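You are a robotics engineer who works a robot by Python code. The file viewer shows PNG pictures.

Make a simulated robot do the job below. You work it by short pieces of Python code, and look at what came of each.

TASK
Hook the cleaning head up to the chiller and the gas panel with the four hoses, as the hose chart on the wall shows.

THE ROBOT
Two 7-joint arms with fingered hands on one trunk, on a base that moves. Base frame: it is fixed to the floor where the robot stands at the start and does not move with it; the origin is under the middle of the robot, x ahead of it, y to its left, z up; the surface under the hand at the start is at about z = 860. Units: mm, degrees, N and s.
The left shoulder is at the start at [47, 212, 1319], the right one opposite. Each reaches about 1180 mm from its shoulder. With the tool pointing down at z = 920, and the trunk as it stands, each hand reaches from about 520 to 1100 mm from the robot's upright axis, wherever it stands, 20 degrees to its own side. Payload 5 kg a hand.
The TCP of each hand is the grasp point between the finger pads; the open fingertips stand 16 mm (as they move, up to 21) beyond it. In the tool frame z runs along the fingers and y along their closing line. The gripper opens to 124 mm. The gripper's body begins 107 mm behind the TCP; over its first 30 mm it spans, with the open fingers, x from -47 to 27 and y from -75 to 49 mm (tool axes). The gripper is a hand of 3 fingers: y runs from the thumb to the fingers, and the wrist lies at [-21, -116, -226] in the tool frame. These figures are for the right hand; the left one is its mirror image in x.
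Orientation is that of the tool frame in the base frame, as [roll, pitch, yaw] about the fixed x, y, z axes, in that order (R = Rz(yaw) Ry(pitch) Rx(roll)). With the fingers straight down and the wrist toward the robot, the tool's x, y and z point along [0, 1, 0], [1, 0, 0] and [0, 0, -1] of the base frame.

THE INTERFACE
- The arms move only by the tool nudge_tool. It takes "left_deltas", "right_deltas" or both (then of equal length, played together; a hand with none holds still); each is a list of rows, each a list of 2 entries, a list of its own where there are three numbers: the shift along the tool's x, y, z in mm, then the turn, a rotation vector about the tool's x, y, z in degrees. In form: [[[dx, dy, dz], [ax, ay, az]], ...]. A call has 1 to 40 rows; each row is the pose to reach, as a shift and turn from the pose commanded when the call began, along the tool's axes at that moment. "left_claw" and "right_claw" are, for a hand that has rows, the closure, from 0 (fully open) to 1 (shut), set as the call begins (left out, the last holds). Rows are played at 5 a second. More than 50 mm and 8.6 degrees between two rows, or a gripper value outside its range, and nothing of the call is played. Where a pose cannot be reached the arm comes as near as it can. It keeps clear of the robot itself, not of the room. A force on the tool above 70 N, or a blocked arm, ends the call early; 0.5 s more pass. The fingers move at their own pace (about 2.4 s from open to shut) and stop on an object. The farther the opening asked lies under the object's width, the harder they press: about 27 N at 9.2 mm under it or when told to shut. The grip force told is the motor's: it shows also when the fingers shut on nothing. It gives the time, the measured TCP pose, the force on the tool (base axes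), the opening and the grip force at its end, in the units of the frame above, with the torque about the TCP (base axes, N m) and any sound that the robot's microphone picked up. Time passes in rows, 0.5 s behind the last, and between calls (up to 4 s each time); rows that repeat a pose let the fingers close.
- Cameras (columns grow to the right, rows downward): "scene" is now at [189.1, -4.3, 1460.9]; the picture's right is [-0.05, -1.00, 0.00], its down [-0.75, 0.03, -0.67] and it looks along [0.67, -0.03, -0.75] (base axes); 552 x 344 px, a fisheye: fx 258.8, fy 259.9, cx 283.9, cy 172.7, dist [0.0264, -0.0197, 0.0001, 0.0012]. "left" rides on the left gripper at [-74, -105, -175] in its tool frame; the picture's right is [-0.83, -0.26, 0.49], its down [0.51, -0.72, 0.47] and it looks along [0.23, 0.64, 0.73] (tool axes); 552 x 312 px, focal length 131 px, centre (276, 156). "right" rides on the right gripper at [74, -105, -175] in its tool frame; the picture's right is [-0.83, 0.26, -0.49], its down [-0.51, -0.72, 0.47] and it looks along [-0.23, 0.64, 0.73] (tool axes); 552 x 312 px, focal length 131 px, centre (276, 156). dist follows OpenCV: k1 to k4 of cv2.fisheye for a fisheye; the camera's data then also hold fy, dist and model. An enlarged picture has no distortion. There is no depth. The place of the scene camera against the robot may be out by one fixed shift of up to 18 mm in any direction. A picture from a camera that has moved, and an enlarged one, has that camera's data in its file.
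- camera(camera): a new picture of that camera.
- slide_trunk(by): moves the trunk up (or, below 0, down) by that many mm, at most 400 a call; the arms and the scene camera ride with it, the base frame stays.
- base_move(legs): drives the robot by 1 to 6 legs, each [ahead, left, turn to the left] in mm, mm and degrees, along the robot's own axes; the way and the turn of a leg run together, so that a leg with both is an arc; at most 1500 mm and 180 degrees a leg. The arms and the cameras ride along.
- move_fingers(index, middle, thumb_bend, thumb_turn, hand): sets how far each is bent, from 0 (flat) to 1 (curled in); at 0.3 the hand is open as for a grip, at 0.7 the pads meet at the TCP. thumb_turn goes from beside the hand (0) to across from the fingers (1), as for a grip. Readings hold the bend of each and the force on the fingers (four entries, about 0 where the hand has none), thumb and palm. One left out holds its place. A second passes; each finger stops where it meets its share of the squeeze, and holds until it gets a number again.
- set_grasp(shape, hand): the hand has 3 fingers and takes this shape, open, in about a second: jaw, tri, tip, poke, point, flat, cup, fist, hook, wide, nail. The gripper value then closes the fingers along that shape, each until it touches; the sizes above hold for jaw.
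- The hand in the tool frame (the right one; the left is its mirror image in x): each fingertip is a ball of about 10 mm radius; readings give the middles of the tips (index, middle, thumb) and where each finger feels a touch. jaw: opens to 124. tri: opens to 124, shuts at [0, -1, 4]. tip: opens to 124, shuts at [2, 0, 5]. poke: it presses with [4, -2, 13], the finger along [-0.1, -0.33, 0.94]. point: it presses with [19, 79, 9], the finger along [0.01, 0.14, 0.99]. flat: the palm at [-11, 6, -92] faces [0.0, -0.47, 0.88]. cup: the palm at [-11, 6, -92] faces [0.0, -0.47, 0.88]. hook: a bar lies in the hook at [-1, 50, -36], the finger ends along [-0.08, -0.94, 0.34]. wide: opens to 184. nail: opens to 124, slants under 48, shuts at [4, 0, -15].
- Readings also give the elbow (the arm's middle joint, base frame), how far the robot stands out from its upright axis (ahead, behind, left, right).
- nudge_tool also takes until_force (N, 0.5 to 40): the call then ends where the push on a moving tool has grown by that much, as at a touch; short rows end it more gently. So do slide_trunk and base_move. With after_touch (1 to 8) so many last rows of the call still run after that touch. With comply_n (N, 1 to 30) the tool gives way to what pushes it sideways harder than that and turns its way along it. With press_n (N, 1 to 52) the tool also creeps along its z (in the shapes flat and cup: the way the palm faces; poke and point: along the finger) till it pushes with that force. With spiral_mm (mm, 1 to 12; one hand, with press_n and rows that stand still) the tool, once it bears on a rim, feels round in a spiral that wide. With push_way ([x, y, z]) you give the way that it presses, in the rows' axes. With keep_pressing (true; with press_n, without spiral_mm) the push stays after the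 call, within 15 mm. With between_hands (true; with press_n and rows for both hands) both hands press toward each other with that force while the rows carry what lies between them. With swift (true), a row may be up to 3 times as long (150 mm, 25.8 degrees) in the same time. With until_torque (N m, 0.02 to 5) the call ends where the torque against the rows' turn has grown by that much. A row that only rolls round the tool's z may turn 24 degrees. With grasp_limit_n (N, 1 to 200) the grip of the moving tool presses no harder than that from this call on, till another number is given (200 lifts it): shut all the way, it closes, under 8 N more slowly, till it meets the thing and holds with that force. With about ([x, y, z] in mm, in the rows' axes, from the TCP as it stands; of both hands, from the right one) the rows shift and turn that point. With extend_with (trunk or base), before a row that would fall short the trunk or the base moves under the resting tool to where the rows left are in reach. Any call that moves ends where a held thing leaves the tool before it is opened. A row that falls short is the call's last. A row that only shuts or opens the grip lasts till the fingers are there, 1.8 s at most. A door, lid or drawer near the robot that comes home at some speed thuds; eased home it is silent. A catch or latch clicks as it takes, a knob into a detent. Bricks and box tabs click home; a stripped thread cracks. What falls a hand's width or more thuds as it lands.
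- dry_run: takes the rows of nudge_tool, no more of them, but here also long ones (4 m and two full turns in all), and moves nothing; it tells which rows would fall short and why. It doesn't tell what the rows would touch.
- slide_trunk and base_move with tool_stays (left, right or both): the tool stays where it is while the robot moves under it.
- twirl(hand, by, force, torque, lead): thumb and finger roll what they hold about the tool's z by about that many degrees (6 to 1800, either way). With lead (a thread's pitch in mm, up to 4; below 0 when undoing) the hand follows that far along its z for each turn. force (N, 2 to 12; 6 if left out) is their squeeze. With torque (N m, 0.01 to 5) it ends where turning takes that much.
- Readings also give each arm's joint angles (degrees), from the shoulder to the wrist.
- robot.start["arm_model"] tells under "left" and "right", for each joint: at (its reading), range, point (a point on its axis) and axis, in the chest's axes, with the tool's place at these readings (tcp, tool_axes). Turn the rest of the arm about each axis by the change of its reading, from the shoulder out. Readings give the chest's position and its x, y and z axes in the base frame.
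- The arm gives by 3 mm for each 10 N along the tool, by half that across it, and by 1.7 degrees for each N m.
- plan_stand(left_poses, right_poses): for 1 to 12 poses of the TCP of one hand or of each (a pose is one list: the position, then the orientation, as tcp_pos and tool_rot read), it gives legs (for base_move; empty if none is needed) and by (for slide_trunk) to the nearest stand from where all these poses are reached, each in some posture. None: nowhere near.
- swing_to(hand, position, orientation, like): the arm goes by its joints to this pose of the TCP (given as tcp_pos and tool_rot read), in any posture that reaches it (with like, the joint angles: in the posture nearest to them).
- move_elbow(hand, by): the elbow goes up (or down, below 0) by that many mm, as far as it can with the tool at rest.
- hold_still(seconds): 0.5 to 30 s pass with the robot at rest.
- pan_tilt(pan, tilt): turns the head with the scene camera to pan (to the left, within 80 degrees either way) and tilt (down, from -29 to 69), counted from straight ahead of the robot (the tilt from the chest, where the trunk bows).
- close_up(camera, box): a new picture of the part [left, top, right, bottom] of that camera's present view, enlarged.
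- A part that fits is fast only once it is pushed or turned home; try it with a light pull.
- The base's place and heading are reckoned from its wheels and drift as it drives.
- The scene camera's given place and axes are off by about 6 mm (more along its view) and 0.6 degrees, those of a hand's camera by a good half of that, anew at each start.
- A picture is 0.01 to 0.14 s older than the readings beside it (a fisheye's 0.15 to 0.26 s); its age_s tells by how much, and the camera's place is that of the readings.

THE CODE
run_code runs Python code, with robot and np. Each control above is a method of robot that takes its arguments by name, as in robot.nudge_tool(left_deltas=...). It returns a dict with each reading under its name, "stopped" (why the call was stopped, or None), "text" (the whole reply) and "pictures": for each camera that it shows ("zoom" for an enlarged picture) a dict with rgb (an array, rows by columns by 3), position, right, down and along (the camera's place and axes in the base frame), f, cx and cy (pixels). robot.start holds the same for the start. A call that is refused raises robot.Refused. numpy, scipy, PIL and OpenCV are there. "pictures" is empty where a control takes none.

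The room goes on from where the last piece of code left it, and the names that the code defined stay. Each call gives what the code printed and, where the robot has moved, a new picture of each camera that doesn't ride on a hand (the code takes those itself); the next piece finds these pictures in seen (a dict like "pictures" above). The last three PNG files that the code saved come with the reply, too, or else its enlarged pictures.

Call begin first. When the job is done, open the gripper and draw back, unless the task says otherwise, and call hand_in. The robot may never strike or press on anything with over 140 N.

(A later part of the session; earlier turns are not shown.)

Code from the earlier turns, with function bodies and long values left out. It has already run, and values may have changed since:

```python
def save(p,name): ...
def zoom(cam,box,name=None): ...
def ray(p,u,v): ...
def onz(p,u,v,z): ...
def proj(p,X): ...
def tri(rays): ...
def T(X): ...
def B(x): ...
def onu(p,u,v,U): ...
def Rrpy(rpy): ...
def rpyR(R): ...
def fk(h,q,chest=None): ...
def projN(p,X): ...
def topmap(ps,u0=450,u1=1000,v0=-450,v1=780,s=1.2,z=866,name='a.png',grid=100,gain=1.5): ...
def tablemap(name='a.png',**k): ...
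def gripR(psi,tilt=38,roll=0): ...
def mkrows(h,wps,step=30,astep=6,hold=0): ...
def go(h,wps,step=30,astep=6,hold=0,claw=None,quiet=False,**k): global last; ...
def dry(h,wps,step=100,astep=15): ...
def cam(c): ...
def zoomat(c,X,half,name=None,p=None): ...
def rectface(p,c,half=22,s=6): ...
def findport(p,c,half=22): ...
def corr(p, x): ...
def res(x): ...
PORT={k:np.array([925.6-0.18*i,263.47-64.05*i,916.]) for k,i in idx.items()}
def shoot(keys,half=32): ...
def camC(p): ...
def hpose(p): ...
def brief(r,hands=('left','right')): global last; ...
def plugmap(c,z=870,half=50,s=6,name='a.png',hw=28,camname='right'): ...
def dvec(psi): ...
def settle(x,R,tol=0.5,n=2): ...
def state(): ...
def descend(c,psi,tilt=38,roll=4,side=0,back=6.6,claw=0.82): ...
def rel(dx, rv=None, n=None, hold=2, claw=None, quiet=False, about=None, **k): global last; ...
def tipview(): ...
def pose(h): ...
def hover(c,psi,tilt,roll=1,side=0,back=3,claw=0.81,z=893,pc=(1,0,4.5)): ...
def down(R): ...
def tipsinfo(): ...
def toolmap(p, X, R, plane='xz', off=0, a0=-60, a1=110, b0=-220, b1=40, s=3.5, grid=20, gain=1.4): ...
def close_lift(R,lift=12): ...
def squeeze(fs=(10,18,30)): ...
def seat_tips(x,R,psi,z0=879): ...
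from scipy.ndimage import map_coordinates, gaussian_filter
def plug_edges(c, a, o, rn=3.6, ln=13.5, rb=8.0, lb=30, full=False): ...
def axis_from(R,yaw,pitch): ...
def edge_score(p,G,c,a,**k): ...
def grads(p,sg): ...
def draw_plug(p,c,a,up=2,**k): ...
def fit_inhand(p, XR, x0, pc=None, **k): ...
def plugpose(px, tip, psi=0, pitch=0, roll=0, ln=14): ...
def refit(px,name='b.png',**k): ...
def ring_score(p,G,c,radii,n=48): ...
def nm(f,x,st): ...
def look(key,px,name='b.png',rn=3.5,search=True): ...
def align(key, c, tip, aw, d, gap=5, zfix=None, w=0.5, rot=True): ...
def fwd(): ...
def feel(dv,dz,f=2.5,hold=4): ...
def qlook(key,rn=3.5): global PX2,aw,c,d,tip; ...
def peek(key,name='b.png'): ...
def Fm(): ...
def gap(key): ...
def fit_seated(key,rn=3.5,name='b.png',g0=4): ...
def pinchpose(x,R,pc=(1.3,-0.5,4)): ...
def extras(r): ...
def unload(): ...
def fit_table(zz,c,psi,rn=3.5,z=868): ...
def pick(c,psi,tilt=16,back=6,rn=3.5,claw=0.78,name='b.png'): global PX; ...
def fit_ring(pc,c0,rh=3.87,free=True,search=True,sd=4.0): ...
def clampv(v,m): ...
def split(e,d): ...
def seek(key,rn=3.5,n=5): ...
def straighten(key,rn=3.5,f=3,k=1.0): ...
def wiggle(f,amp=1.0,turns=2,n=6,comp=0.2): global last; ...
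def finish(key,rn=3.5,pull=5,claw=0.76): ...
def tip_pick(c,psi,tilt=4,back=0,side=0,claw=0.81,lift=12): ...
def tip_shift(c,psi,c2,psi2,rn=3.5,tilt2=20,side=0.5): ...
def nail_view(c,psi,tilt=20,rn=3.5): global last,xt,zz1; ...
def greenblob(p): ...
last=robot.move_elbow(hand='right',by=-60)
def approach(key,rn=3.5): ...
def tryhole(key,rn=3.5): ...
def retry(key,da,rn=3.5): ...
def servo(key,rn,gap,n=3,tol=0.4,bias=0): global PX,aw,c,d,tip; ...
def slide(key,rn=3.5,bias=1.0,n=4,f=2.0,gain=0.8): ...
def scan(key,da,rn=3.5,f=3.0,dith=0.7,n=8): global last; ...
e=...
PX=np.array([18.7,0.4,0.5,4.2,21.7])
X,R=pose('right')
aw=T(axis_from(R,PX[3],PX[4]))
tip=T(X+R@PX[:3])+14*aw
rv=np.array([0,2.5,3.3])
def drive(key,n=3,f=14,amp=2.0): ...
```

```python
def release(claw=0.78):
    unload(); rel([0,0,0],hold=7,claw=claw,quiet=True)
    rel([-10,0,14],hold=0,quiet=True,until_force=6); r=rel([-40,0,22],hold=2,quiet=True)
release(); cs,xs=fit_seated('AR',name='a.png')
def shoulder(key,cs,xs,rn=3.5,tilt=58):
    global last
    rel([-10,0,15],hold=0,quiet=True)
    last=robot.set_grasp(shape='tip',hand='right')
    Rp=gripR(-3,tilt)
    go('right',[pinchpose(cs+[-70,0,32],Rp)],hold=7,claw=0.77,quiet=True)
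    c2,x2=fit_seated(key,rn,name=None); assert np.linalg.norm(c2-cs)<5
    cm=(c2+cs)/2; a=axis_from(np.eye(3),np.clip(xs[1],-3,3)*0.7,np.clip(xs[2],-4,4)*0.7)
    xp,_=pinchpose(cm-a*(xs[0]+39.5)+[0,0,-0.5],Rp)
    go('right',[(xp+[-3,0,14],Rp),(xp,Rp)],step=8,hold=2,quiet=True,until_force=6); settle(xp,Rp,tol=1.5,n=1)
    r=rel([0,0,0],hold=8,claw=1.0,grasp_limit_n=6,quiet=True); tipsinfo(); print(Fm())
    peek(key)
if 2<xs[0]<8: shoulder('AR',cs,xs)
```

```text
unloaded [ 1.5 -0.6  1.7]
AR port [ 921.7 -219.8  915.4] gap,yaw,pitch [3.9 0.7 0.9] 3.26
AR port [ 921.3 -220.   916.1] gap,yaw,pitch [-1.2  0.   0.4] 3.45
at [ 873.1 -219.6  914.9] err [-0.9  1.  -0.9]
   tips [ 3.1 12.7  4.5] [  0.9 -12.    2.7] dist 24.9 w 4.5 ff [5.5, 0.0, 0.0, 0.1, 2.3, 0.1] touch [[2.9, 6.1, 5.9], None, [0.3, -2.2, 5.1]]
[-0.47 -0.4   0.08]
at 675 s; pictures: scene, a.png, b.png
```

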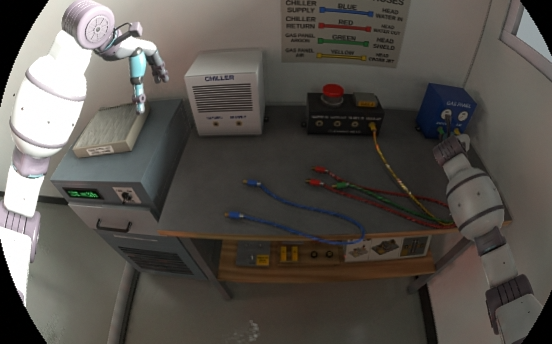

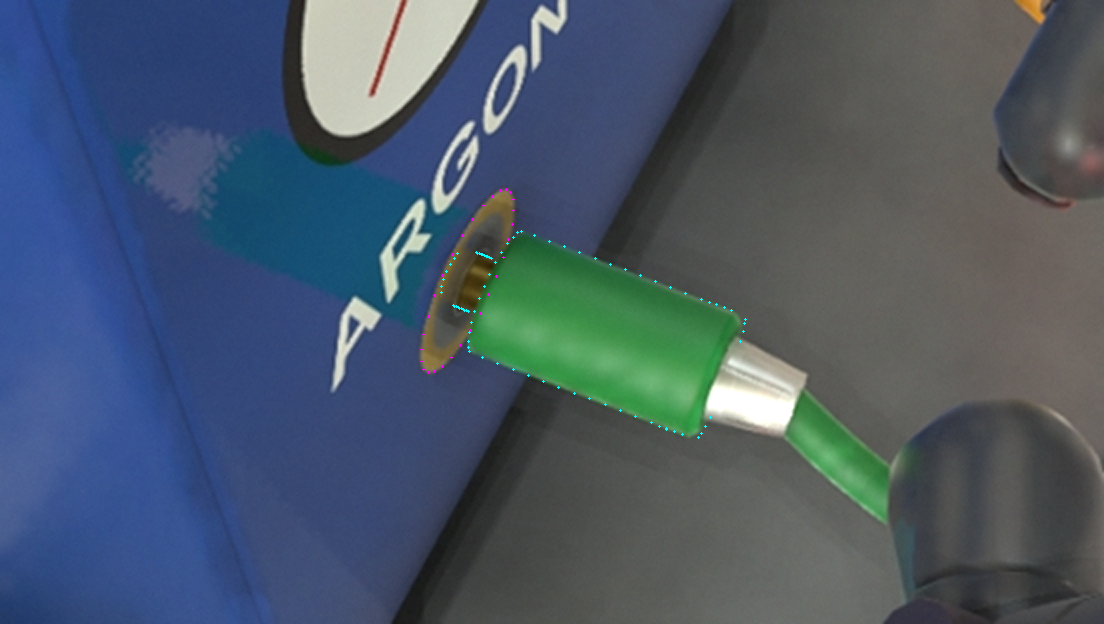

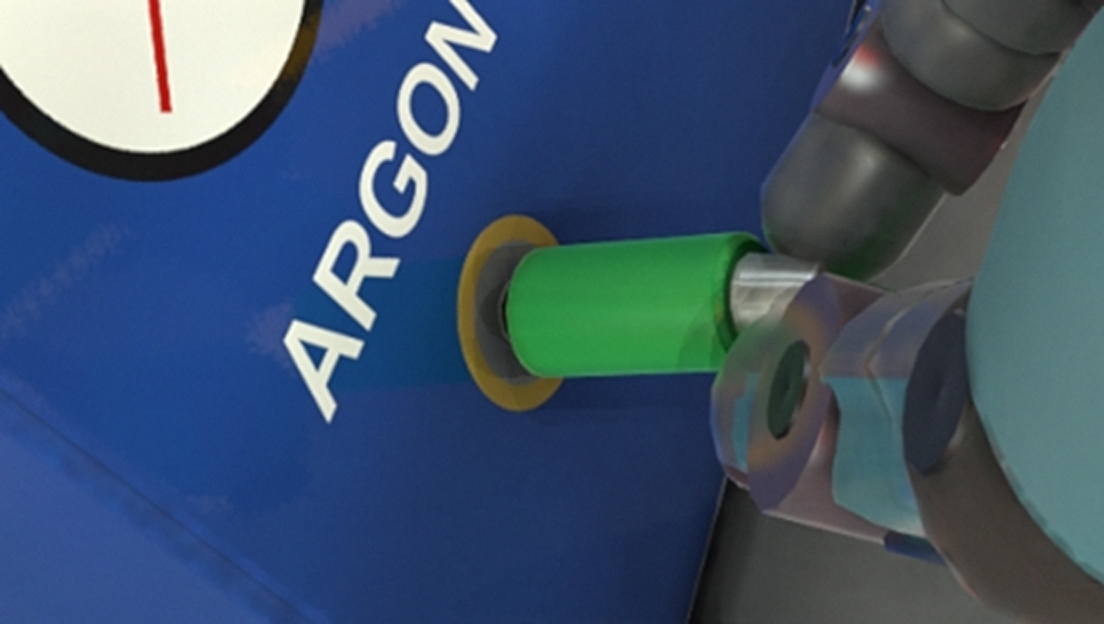

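```python
rel([1,-0.8,0],hold=4,claw=1.0,grasp_limit_n=200,quiet=True); tipsinfo()
feel(0,0,12,hold=6)
drive('AR',2,f=16,amp=2.0)
```

```text
tips [ 2.5 11.7  5.1] [ -2.7 -11.1   2.9] dist 23.5 w 2.6 ff [23.5, 0.0, 0.0, 0.0, 15.0, 0.0] touch [[0.8, 6.1, 7.3], None, [-1.6, -2.4, 5.1]]
feel (0, 0) TCP [ 875.4 -221.6  917.2] F [-10.   -0.1   2.4] gf 27.0 {}
wiggle 16 TCP [ 877.8 -221.2  917.6] F [-16.1   0.8   4.2] gf 27.4 tips x 3.1 -3.8 {} 
wiggle 16 TCP [ 879.1 -221.4  918. ] F [-15.6  -0.2   2.4] gf 26.9 tips x 3.1 -4.8 {'heard': 'snap'} 
   tips [ 3.1 10.9  5.4] [-4.8 -9.4  2.3] dist 22.0 w 2.3 ff [24.4, 0.1, 0.0, 0.0, 16.5, 0.0] touch [[0.5, 6.0, 7.5], None, [-4.3, -2.2, 3.7]]
at 687 s; pictures: scene, b.png
```

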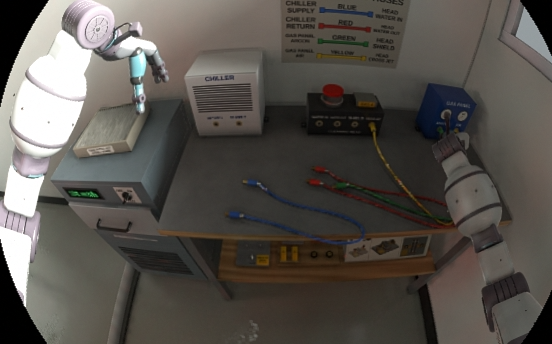

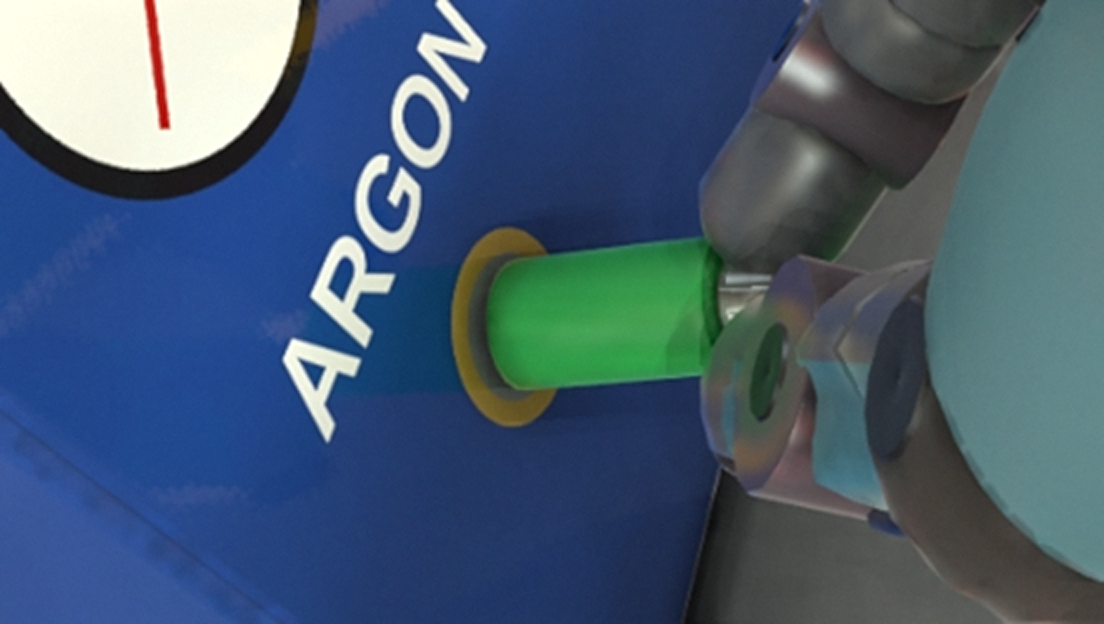

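```python
wiggle(17,2.0,turns=2,n=8); wiggle(17,1.5,turns=1,n=8); peek('AR','a.png')
def side_check(key,rn=3.5):
    unload()
    rel([0,0,0],hold=6,claw=0.77,quiet=True)
    rel([-8,0,14],hold=0,quiet=True,until_force=6)
    go('right',[pinchpose(PORT[key]+[-55,0,32],gripR(-3,25))],hold=2,quiet=True)
    return fit_seated(key,rn)
side_check('AR')
```

```text
wiggle 17 TCP [ 880.6 -222.7  918.7] F [-16.4   0.9   3.3] gf 27.2 tips x 3.1 -6.6 {} 
wiggle 17 TCP [ 880.9 -221.9  920. ] F [-17.    0.3   3.3] gf 26.9 tips x 3.1 -6.6 {} 
unloaded [-0.9 -1.1  1.3]
AR port [ 922.6 -221.1  915.8] gap,yaw,pitch [-4.9 -0.7  0.8] 3.75
at 703 s; pictures: scene, a.png, b.png
```

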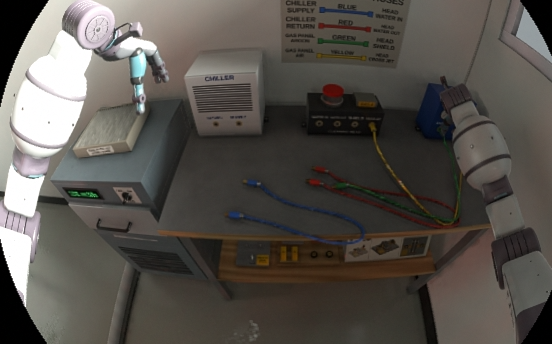

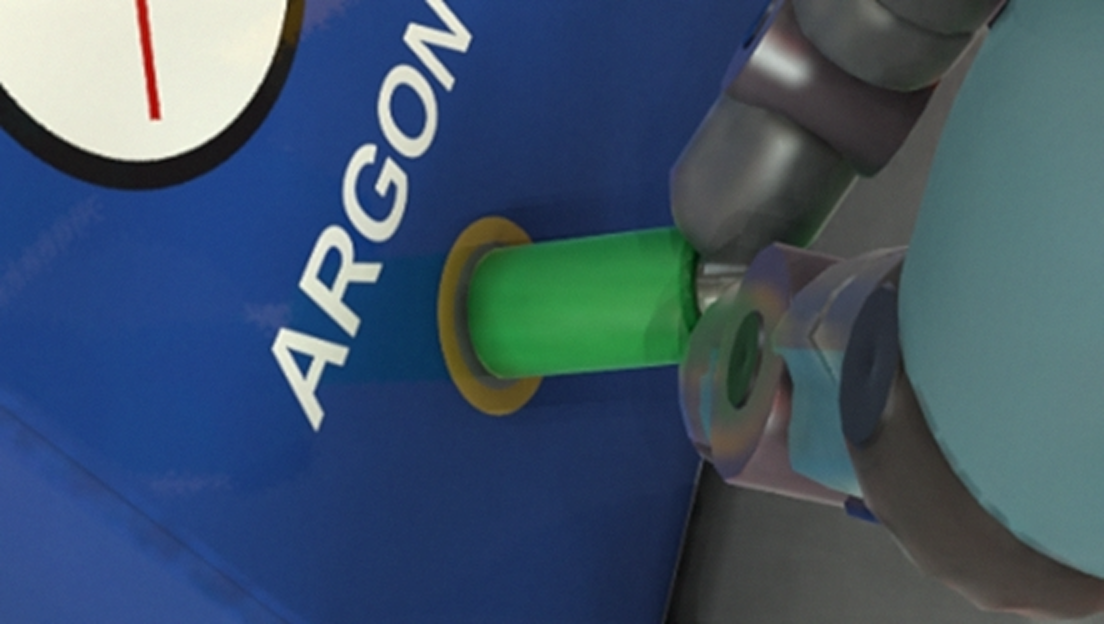

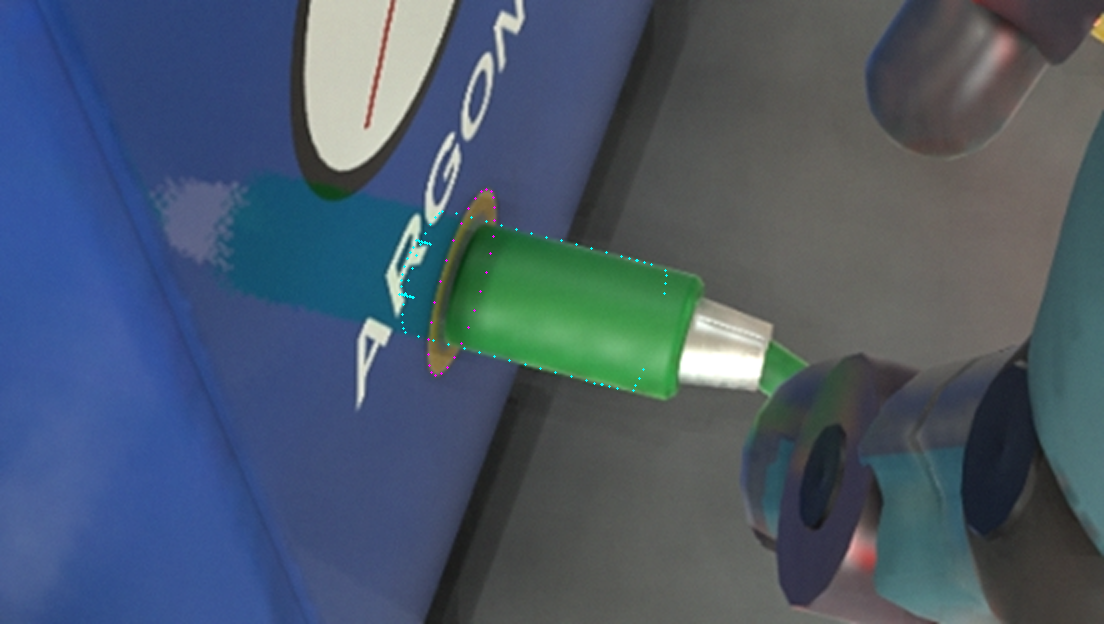

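```python
rel([-30,10,35],hold=0,quiet=True)
go('right',[([790,-50,990],gripR(40,15)),([720,160,930],gripR(90,5))],hold=3,claw=0.82)
m1,zz1=plugmap([700,235],z=868,name='b.png',half=85,s=4.5,hw=48)
go('right',[([790,0,1020],gripR(50,10))],hold=1,quiet=True)
ps=tablemap()
```

```text
t 708.6 stopped None base [ 16. 385.] out [801.0, 260.0, 661.0, 630.0]
  right T [721.1 159.7 931.9] F(T) [-0.2  0.5  0.1] tq [0.03, 0.0, -0.01] w 19.3 gf 0.1 elbow [ 273. -150. 1036.] q [ 51  45 -36 112  35 -78  43]
at 711 s; pictures: scene, b.png, a.png
```

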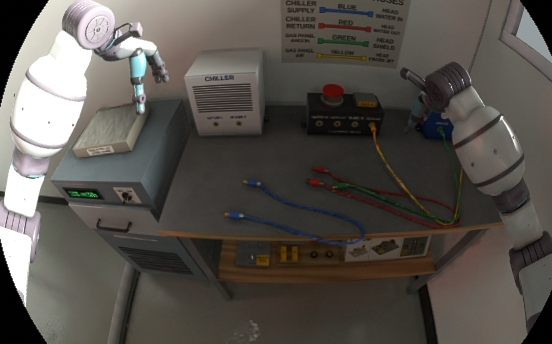

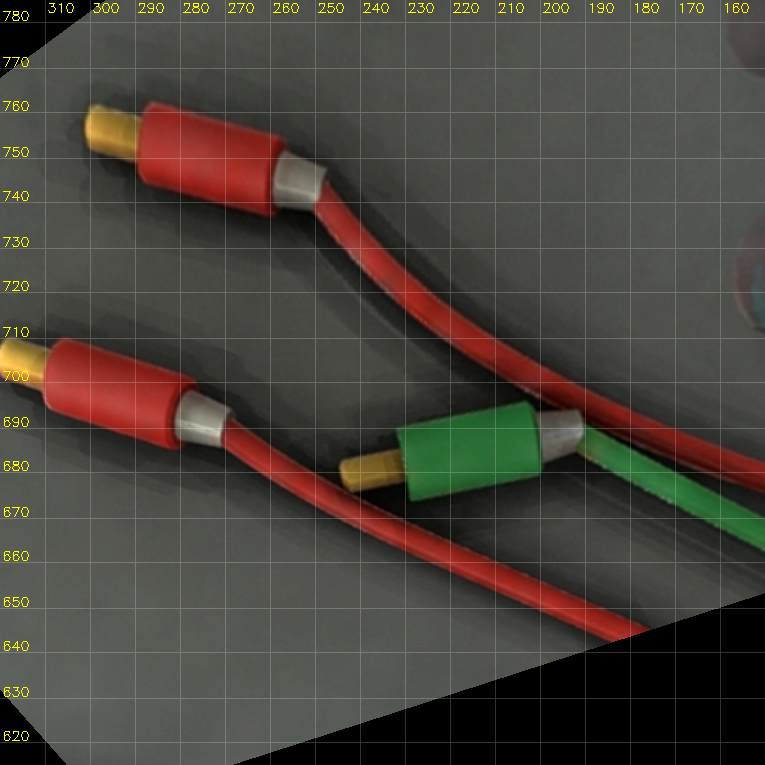

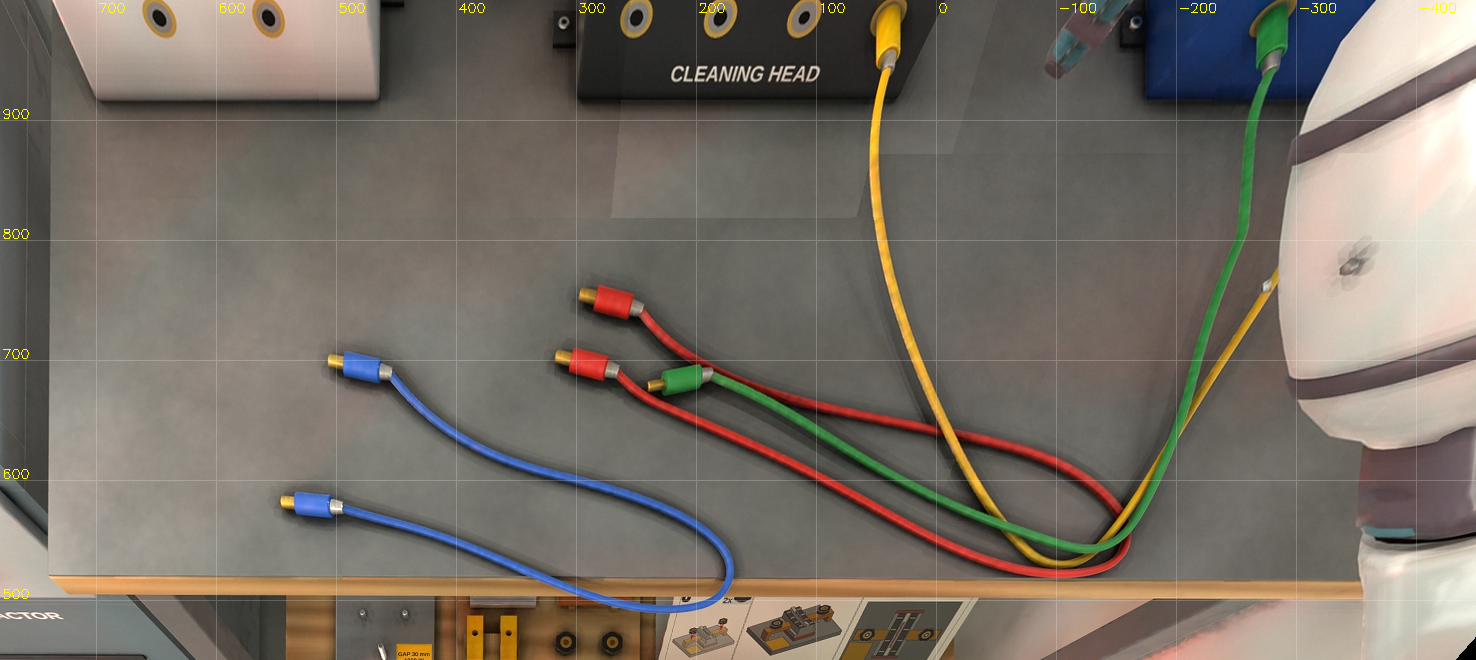

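```python
xt,im=fit_table(zz1,[684.7,215.8],101)
go('right',[([720,170,940],gripR(90,5))],hold=0,quiet=True)
x,R=tip_pick(xt[:2],xt[2]+2,back=1,claw=0.835)
X,_=pose('right'); save(zoomat('right',T(X),28),'b.png'); brief(last,('right',))
```

```text
on table [684.8 215.7 101.2] 4.96
at [686.2 212.6 892.5] err [ 1.  -0.8 -0.5]
  seat [683.9 213.6 880.9] [0.0, 0.0, 0.0, 0.1, 0.0, 0.0] None
   tips [ 2.6 12.7  5.9] [  0.4 -15.5   4.3] dist 28.3 w 7.7 ff [4.3, 0.0, 0.0, 0.0, 4.3, 0.0] touch [[2.3, 5.5, 7.6], None, [0.2, -8.4, 7.2]]
   tips [ 3.7 12.5  5.3] [  0.5 -15.9   3.7] dist 28.6 w 8.3 ff [4.3, 0.0, 0.0, 0.1, 4.3, 0.0] touch [[1.7, 5.0, 7.8], None, [1.7, -7.6, 7.2]]
4.6   tips [ 3.7 12.5  5.3] [  0.5 -15.9   3.7] dist 28.6 w 9.0 ff [4.3, 0.0, 0.0, 0.0, 4.5, 0.0] touch [[3.0, 4.4, 7.6], None, [1.1, -7.3, 6.3]]
t 722.5 stopped None base [ 16. 385.] out [801.0, 260.0, 661.0, 618.0]
  right T [684.9 214.5 889.2] F(T) [-0.1 -0.2 -0.4] tq [-0.01, -0.01, 0.0] w 9.0 gf 4.6 elbow [ 263. -139. 1017.] q [ 48  43 -40 115  33 -74  40]
  extra {'right_touch': [[3.0, 4.4, 7.6], None, [1.1, -7.3, 6.3]]}
at 723 s; pictures: scene, b.png
```

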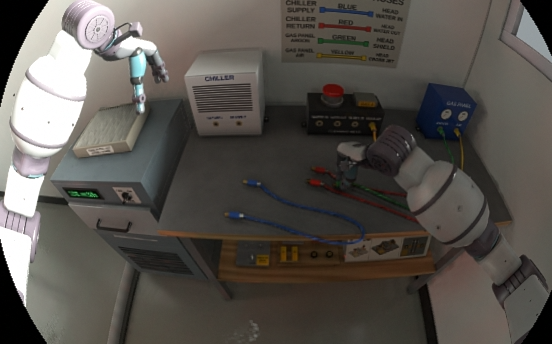

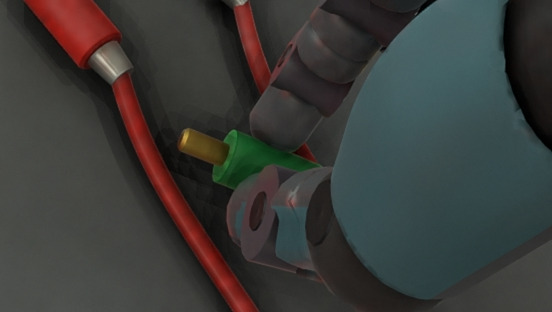

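```python
go('right',[([735,200,892],gripR(85,4)),([795,160,886],gripR(58,4))],step=12,astep=3.5,hold=1); tipsinfo()
if last.get('right_touch'): r=rel([0,0,-12],n=8,hold=0,until_force=1.5,quiet=True)
rel([0,0,0],hold=5,claw=0.78,quiet=True)
rel([0,0,40],hold=0,quiet=True)
nail_view([795,160],60,tilt=16)
```

```text
t 725.5 stopped None base [ 16. 385.] out [835.0, 260.0, 661.0, 535.0]
  right T [794.8 159.5 886.6] F(T) [-0.5  0.5 -0.5] tq [0.04, 0.0, 0.01] w 9.1 gf 5.2 elbow [326. -57. 994.] q [ 54  31 -37  99  13 -91  66]
  extra {'right_touch': [[3.6, 4.7, 8.1], None, [1.1, -7.4, 7.3]]}
   tips [ 3.7 12.5  5.3] [  0.5 -15.9   3.7] dist 28.6 w 9.1 ff [4.2, 0.1, 0.0, 0.0, 4.3, 0.0] touch [[3.6, 4.7, 8.1], None, [1.1, -7.4, 7.3]]
STOPPED stopped in row 7 (right hand): the force on the tool changed by as much as was asked; the commanded pose now lies on the row's line, as far along as the tool got
t 735.0 stopped None base [ 16. 385.] out [826.0, 260.0, 661.0, 579.0]
  right T [772.6 123.5 899.4] F(T) [ 0.1  0.2 -0. ] tq [-0.01, -0.01, -0.01] w 26.9 gf 0.0 elbow [268. -99. 981.] q [ 46  37 -29 106  18 -82  70]
on table [792.  160.4  63.4] 4.32
at 735 s; pictures: scene, a.png
```

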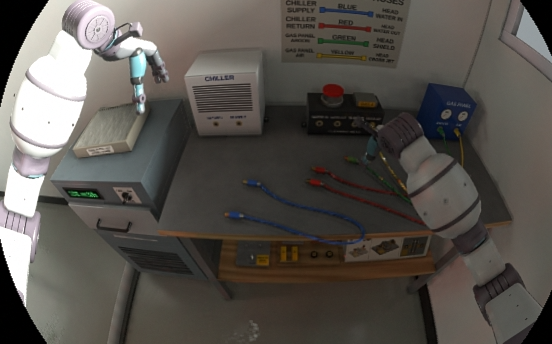

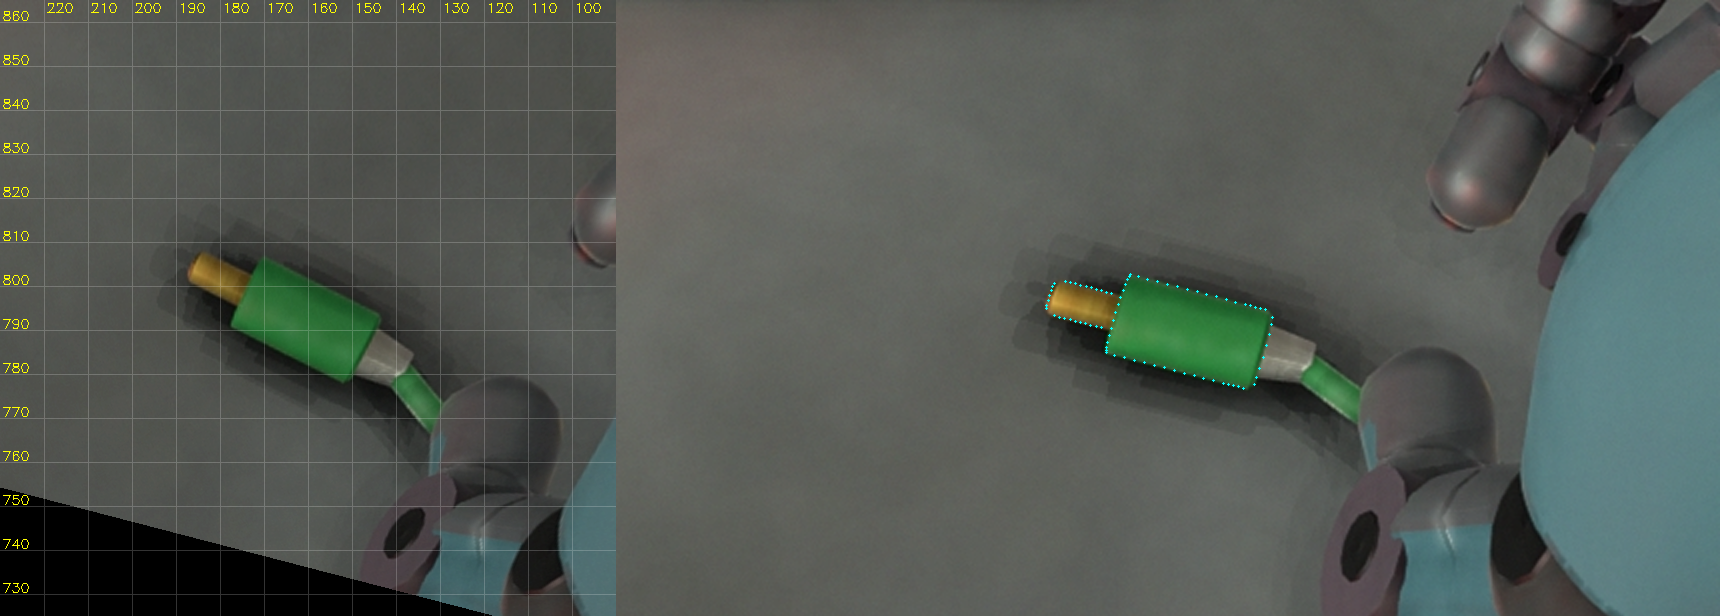

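```python
rel([0,0,25],hold=0,quiet=True)
r=robot.base_move(legs=[[0,110,0]]); last=r
last=robot.move_elbow(hand='right',by=60)
nail_view([792,160],63,tilt=21)
assert np.linalg.norm(xt[:2]-[792,160])<8
pick(xt[:2],xt[2],tilt=21,back=6,name=None)
assert last.get('right_touch') and abs(PX[4]-21)<8
PORT['SH']=np.array([923.6,133.5,915.])
r=go('right',[plugpose(PX,[825,175,915],50),plugpose(PX,[875,145,920],12),plugpose(PX,[893,134,916],0)],step=12,astep=3.5,hold=3)
tipsinfo()
PX,c,tip,aw,d=look('SH',PX)
```

```text
t 741.8 stopped None base [  9. 495.] out [827.0, 260.0, 661.0, 687.0]
  right T [774.2 124.1 896.8] F(T) [-0.1 -0.4 -0.1] tq [0.01, -0.03, 0.01] w 27.3 gf 0.0 elbow [ 225.  -98. 1077.] q [ 47  55 -34 102  35 -61  72]
on table [792.3 160.1  63.2] 4.31
at [789.9 156.2 875.4] err [-0.6 -0.1  0.4]
  seat [792.1 157.2 855.6] [2.2, 0.1, 0.0, 0.0, 1.8, 0.1] [[-2.7, 16.7, -6.3], None, [-2.1, -17.4, -6.4]]
   tips [  5.7  12.9 -14.5] [  3.3 -19.1 -16.7] dist 32.2 w 10.3 ff [4.4, 0.0, 0.0, 0.1, 5.3, 0.0] touch [[4.5, 5.9, -14.5], None, [1.1, -11.8, -12.2]]
12 12.1   tips [  5.7  11.7 -14.8] [  3.  -18.2 -16.1] dist 30.0 w 9.2 ff [10.3, 0.1, 0.0, 0.0, 13.2, 0.0] touch [[4.7, 5.4, -13.1], None, [2.2, -9.7, -12.3]]
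30 27.2   tips [  5.7  11.6 -14.9] [  3.  -18.2 -16.1] dist 29.9 w 7.0 ff [24.8, 0.1, 0.1, 0.0, 28.3, 0.0] touch [[4.7, 4.3, -14.5], None, [2.6, -9.8, -13.1]]
12.3   tips [  5.9  12.  -13.8] [  2.7 -18.  -15.7] dist 30.2 w 6.7 ff [12.8, 0.0, 0.0, 0.1, 11.9, 0.1] touch [[4.4, 4.9, -14.6], None, [3.1, -10.6, -14.3]]
in hand [22.2 -0.7 -5.1 -3.3 23.3] 2.1
t 756.5 stopped None base [  9. 495.] out [863.0, 260.0, 661.0, 514.0]
  right T [859.6 133.7 902.9] F(T) [-0.2 -0.1 -0.3] tq [-0.02, 0.01, -0.02] w 7.1 gf 12.5 elbow [ 364.   78. 1012.] q [  59   28  -34   84   -1 -103  117]
  extra {'right_touch': [[4.3, 5.0, -13.8], None, [2.5, -9.7, -13.2]]}
   tips [  5.9  12.  -13.8] [  2.5 -18.3 -16.4] dist 30.6 w 7.1 ff [12.3, 0.1, 0.0, 0.0, 11.6, 0.0] touch [[4.3, 5.0, -13.8], None, [2.5, -9.7, -13.2]]
in hand [20.9 -2.5 -1.5 -3.6 25.2] 4.01 | port [923.5 132.9 914.6] tip [893.  135.6 911.4] port-tip [30.5 -2.7  3.2] psi,pitch [ 0.6 -2. ] view [ 0.26 -0.5  -0.83]
at 757 s; pictures: scene, a.png, b.png
```

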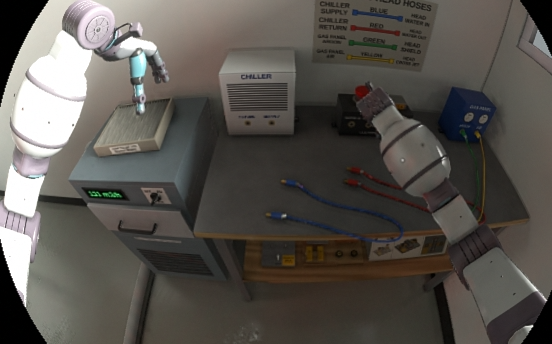

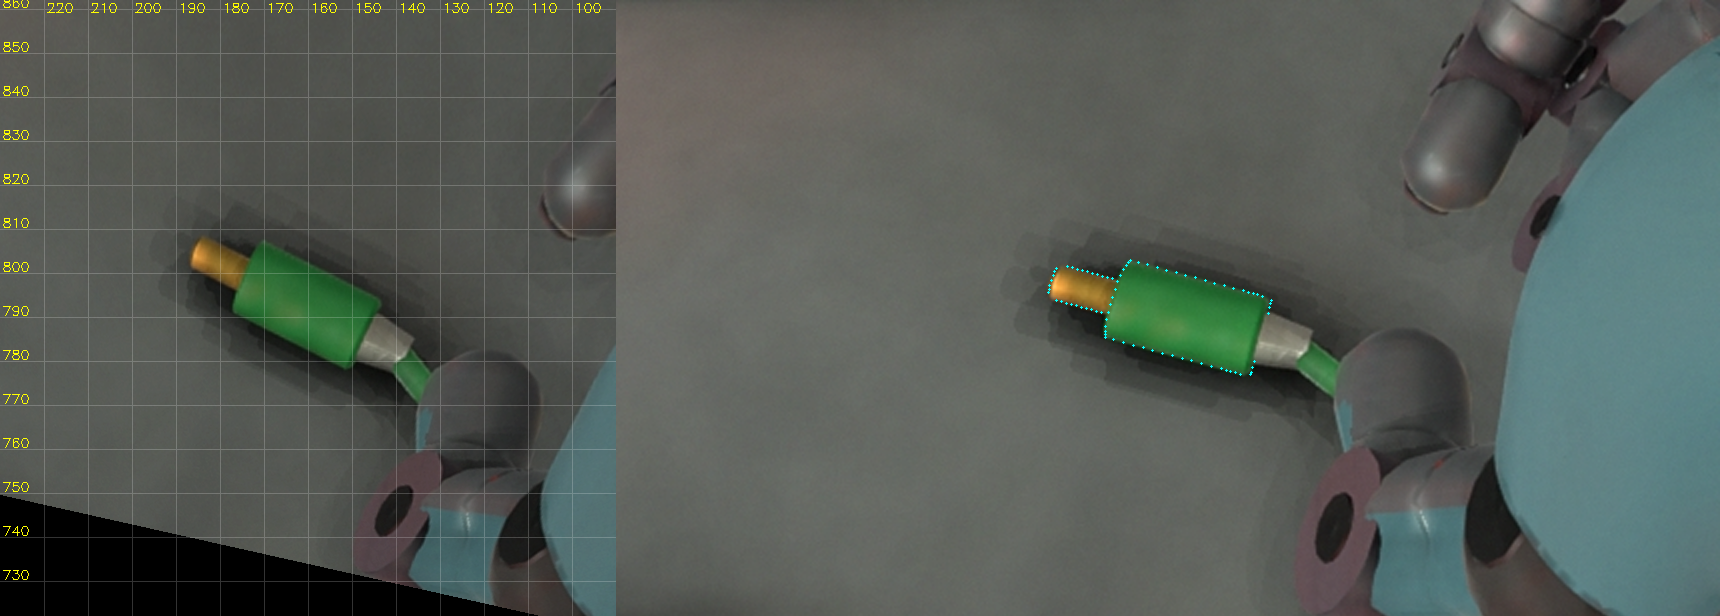

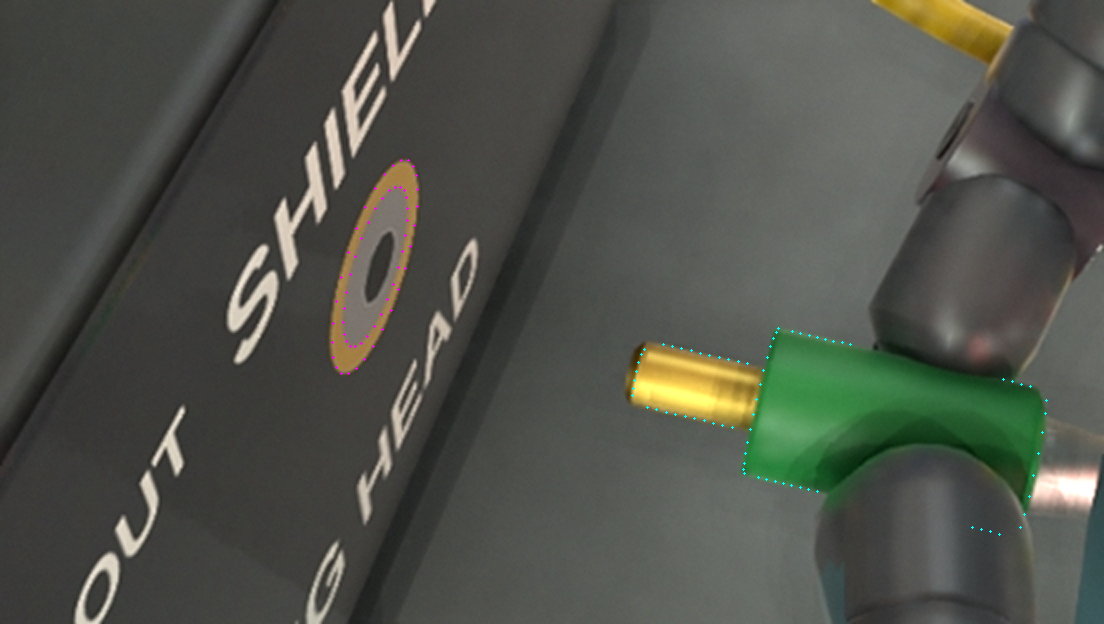

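```python
def approach(key,rn=3.5,bias=0,dpitch=0):
    assert np.linalg.norm(c-PORT[key])<10 and np.linalg.norm((c-tip)[1:])<14 and 8<(c-tip)[0]<45 and aw[0]>0.98
    PORT[key]=c.copy()
    pv,al,ep,ea=split(c-tip,d)
    X,R=pose('right'); a2=aw+np.radians(dpitch)*np.array([0,0.55,1.]); rv=np.degrees(np.cross(a2,[1,0,0])); dx=c-tip-[8,0,0]+al*bias
    r=rel(dx,rv=rv,n=max(2,int(np.linalg.norm(dx)/5)),hold=2,quiet=True,about=R.T@(B(tip)-X),until_force=5)
    servo(key,rn,2.5,n=3,bias=bias)
def report(e):
    pv,al,ep,ea=split(e,d); es=ea+(0.5-e[0])/d[0]; print('   ep %.1f ea %.1f ea* %.1f'%(ep,ea,es),'gf',last['right_gripper_force']); return ep,ea,es
approach('SH',bias=3.0,dpitch=2.5); e=tryhole('SH'); report(e)
```

```text
in hand [20.8 -2.3 -1.1 -3.8 24.5] 4.09 | port [927.4 131.5 916.5] tip [915.8 132.4 912.5] port-tip [11.6 -1.   4. ] psi,pitch [-1.3 -1.4] view [ 0.14 -0.5  -0.86]
in hand [20.5 -2.4 -1.  -3.9 26. ] 3.71 | port [920.6 137.9 908. ] tip [923.3 130.6 913.8] port-tip [-2.8  7.4 -5.7] psi,pitch [-1.3 -2.9] view [ 0.1  -0.49 -0.87]
Traceback (most recent call last):
  File "code123", line 10, in <module>
    approach('SH',bias=3.0,dpitch=2.5); e=tryhole('SH'); report(e)
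    ~~~~~~~~^^^^^^^^^^^^^^^^^^^^^^^^^^
  File "code123", line 7, in approach
    servo(key,rn,2.5,n=3,bias=bias)
    ~~~~~^^^^^^^^^^^^^^^^^^^^^^^^^^
  File "code108", line 7, in servo
    e=c-tip; assert np.linalg.norm(e[1:])<7 and 0<e[0]<13, e
                    ^^^^^^^^^^^^^^^^^^^^^^^^^^^^^^^^^^^^^
AssertionError: [-2.76  7.36 -5.74]
at 759 s; pictures: scene, b.png
```

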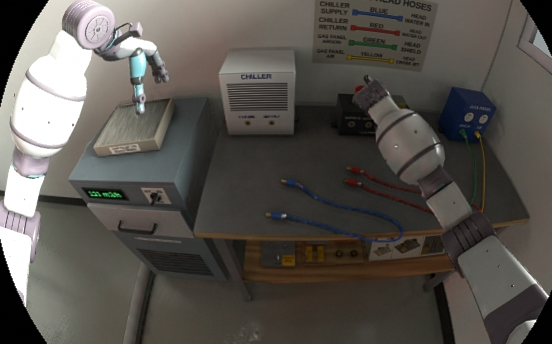

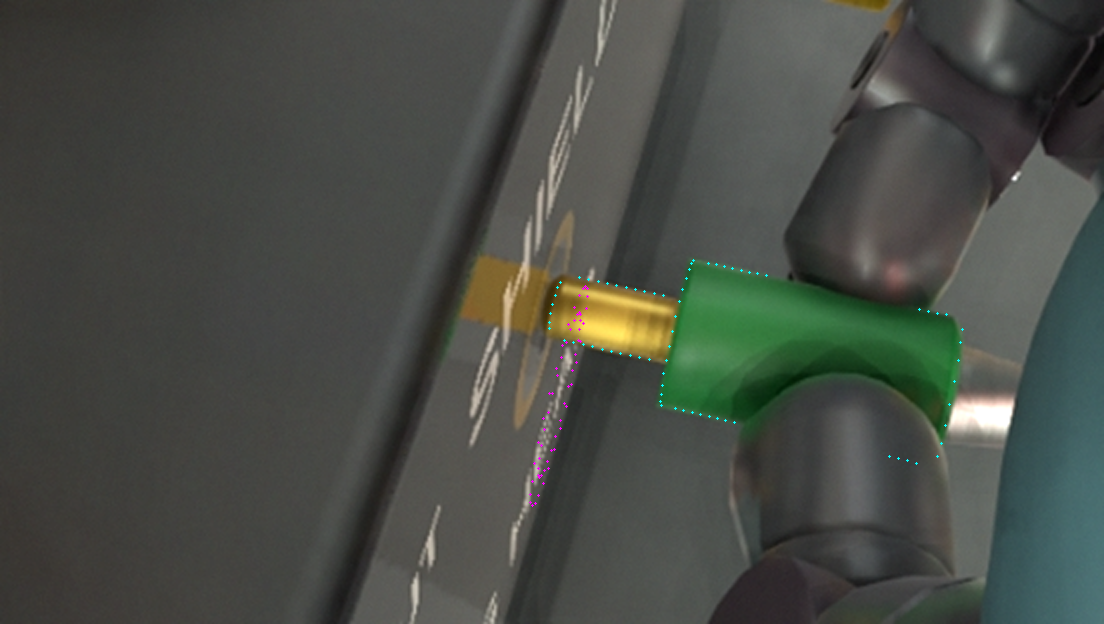

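```python
def grads_chroma(p,sg):
    f=p['rgb'].astype(float); ch=np.clip(f[...,0]-f[...,2],-200,60); ch=ch*1.5
    gx=gaussian_filter(ch,sg,order=(0,1))*sg; gy=gaussian_filter(ch,sg,order=(1,0))*sg; z=gx*0
    return ([gx,z,z],[gy,z,z])
def fit_ring(pc,c0,rh=3.87,free=True,search=True,sd=4.0):
    c=np.array(c0,float)
    if search:
        cc,px,rad,rms,im=findport(pc,c,20)
        if np.linalg.norm(cc-c)<12: c=cc
    o=T(pc['position']); d=(c-o)/np.linalg.norm(c-o); e1=np.cross(d,[1,0,0]);e1/=np.linalg.norm(e1); e2=np.cross(d,e1)
    def C(x): return c+x[0]*e1+x[1]*e2+x[2]*d
    G=grads_chroma(pc,1.5); rad=[(12,1),(9,.7)]
    x=np.array(max([(a,b,0) for a in np.arange(-3,3.1,.75) for b in np.arange(-3,3.1,.4)],key=lambda x:ring_score(pc,G,C(x),rad)),float)
    x=nm(lambda x:-ring_score(pc,G,C(x),rad)+0.05*(x[2]/sd)**2,x,[.3,.3,2])
    G=grads(pc,1.1); x0=x.copy(); rad=[(12,1),(9,.7),(rh,.3)]
    x=nm(lambda x:-ring_score(pc,G,C(x),rad)+0.05*(x[2]/sd)**2+0.8*((x[:2]-x0[:2])**2).sum(),x,[.2,.2,1.5])
    return C(x),d
e=qlook('SH'); report(e); brief(last,('right',))
```

```text
in hand [20.5 -2.4 -1.1 -3.8 26. ] 3.88 | port [923.9 132.1 913.1] tip [923.3 130.6 913.9] port-tip [ 0.6  1.5 -0.8] psi,pitch [-1.4 -2.9] view [ 0.1  -0.49 -0.87]
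   ep -1.6 ea -0.1 ea* -1.1 gf 12.6
t 759.2 stopped None base [  9. 495.] out [898.0, 260.0, 661.0, 496.0]
  right T [890.4 131.7 905.3] F(T) [-0.8 -0.2  0.2] tq [0.02, -0.04, 0.01] w 7.1 gf 12.6 elbow [ 386.   96. 1029.] q [  63   26  -35   77   -1 -102  117]
  extra {'right_touch': [[5.1, 4.2, -14.0], None, [3.0, -10.1, -13.5]]}
at 759 s; pictures: b.png
```

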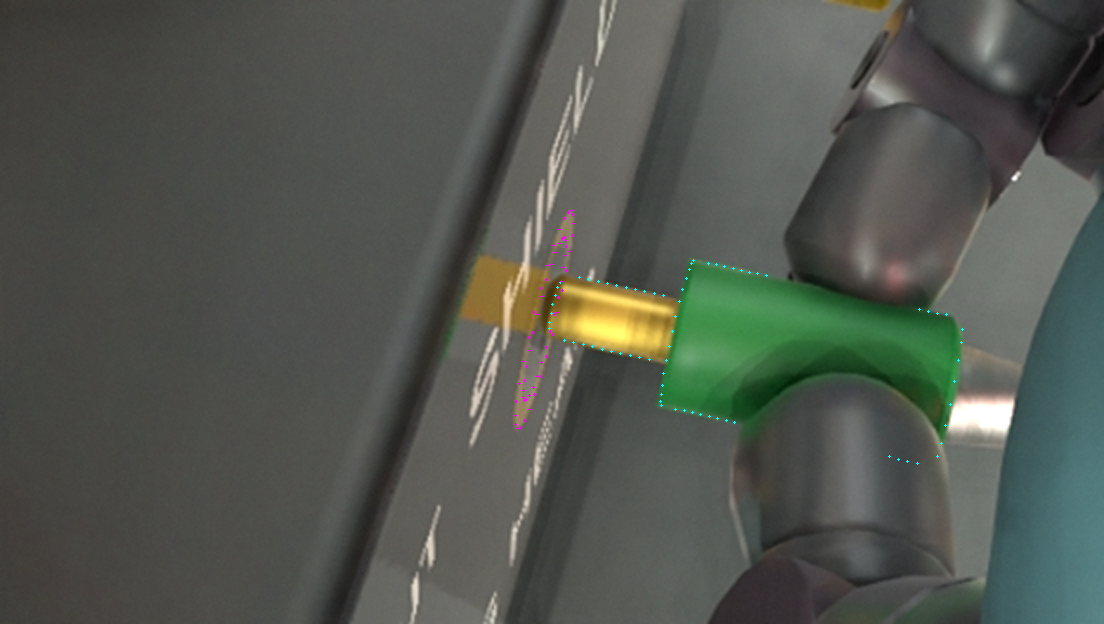

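```python
pv,al,ep,ea=split(e,d)
rel(pv*ep+al*2.3+[-1.2,0,0],n=2,hold=2,quiet=True)
e=qlook('SH'); report(e)
rel([1,0,0],n=2,hold=5,press_n=2.5,push_way=fwd(),quiet=True)
e=qlook('SH'); ep,ea,es=report(e)
```

```text
in hand [20.7 -2.7 -1.7 -3.4 25.9] 3.93 | port [922.9 132.4 913.3] tip [921.2 131.  911.5] port-tip [1.7 1.4 1.8] psi,pitch [-1.8 -2.8] view [ 0.11 -0.5  -0.86]
   ep -0.3 ea -2.2 ea* -13.1 gf 12.0
in hand [21.7 -4.  -3.  -7.2 21.7] 3.41 | port [924.3 131.4 913.4] tip [927.  131.8 914.4] port-tip [-2.7 -0.4 -1. ] psi,pitch [1.8 1.2] view [ 0.09 -0.49 -0.87]
   ep -0.2 ea 1.1 ea* 38.0 gf 12.2
at 762 s; pictures: scene, b.png
```

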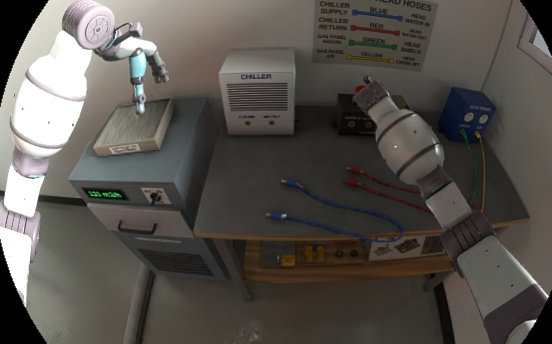

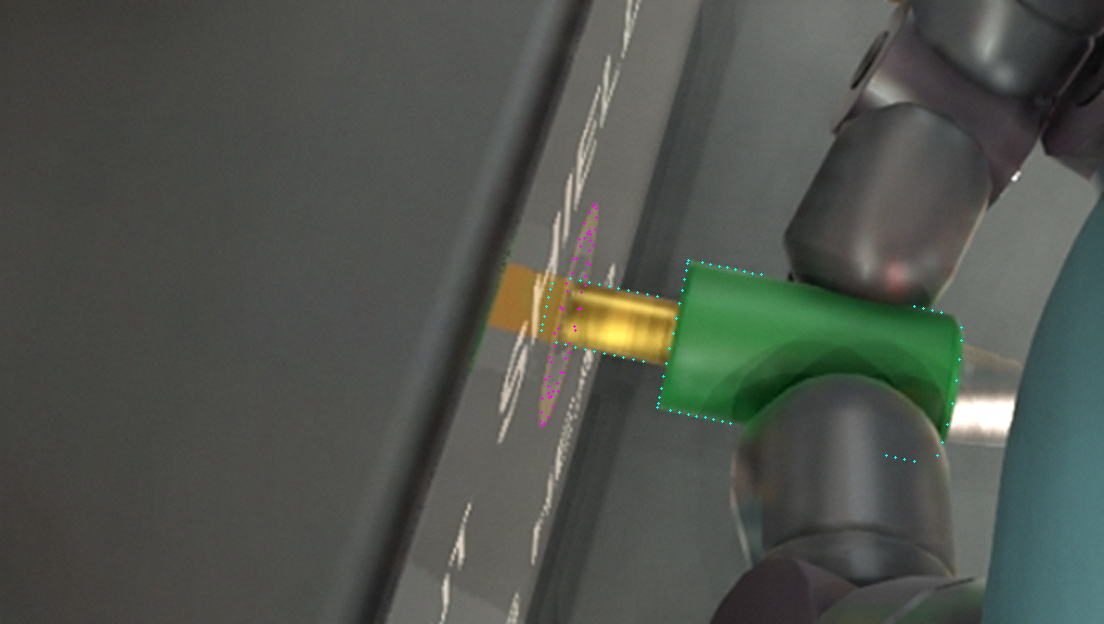

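```python
wiggle(9,0.8); wiggle(13,1.3); peek('SH','a.png')
drive('SH',2)
```

```text
wiggle 9 TCP [899.2 129.5 902.3] F [-7.2  0.4 -0.3] gf 26.6 tips x 6.2 2.5 {} 
wiggle 13 TCP [901.8 131.2 902.7] F [-10.6   1.3   0.1] gf 27.0 tips x 6.2 1.5 {} 
wiggle 14 TCP [905.6 131.2 902.7] F [-12.2   0.7  -0.6] gf 26.3 tips x 8.2 4.6 {'heard': 'snap'} 
   tips [  8.2  12.3 -13.6] [  4.6 -16.7 -16.5] dist 29.4 w 6.3 ff [25.3, 0.0, 0.1, 0.0, 25.2, 0.1] touch [[8.5, 5.4, -10.9], None, [5.8, -10.3, -11.8]]
at 773 s; pictures: scene, a.png, b.png
```

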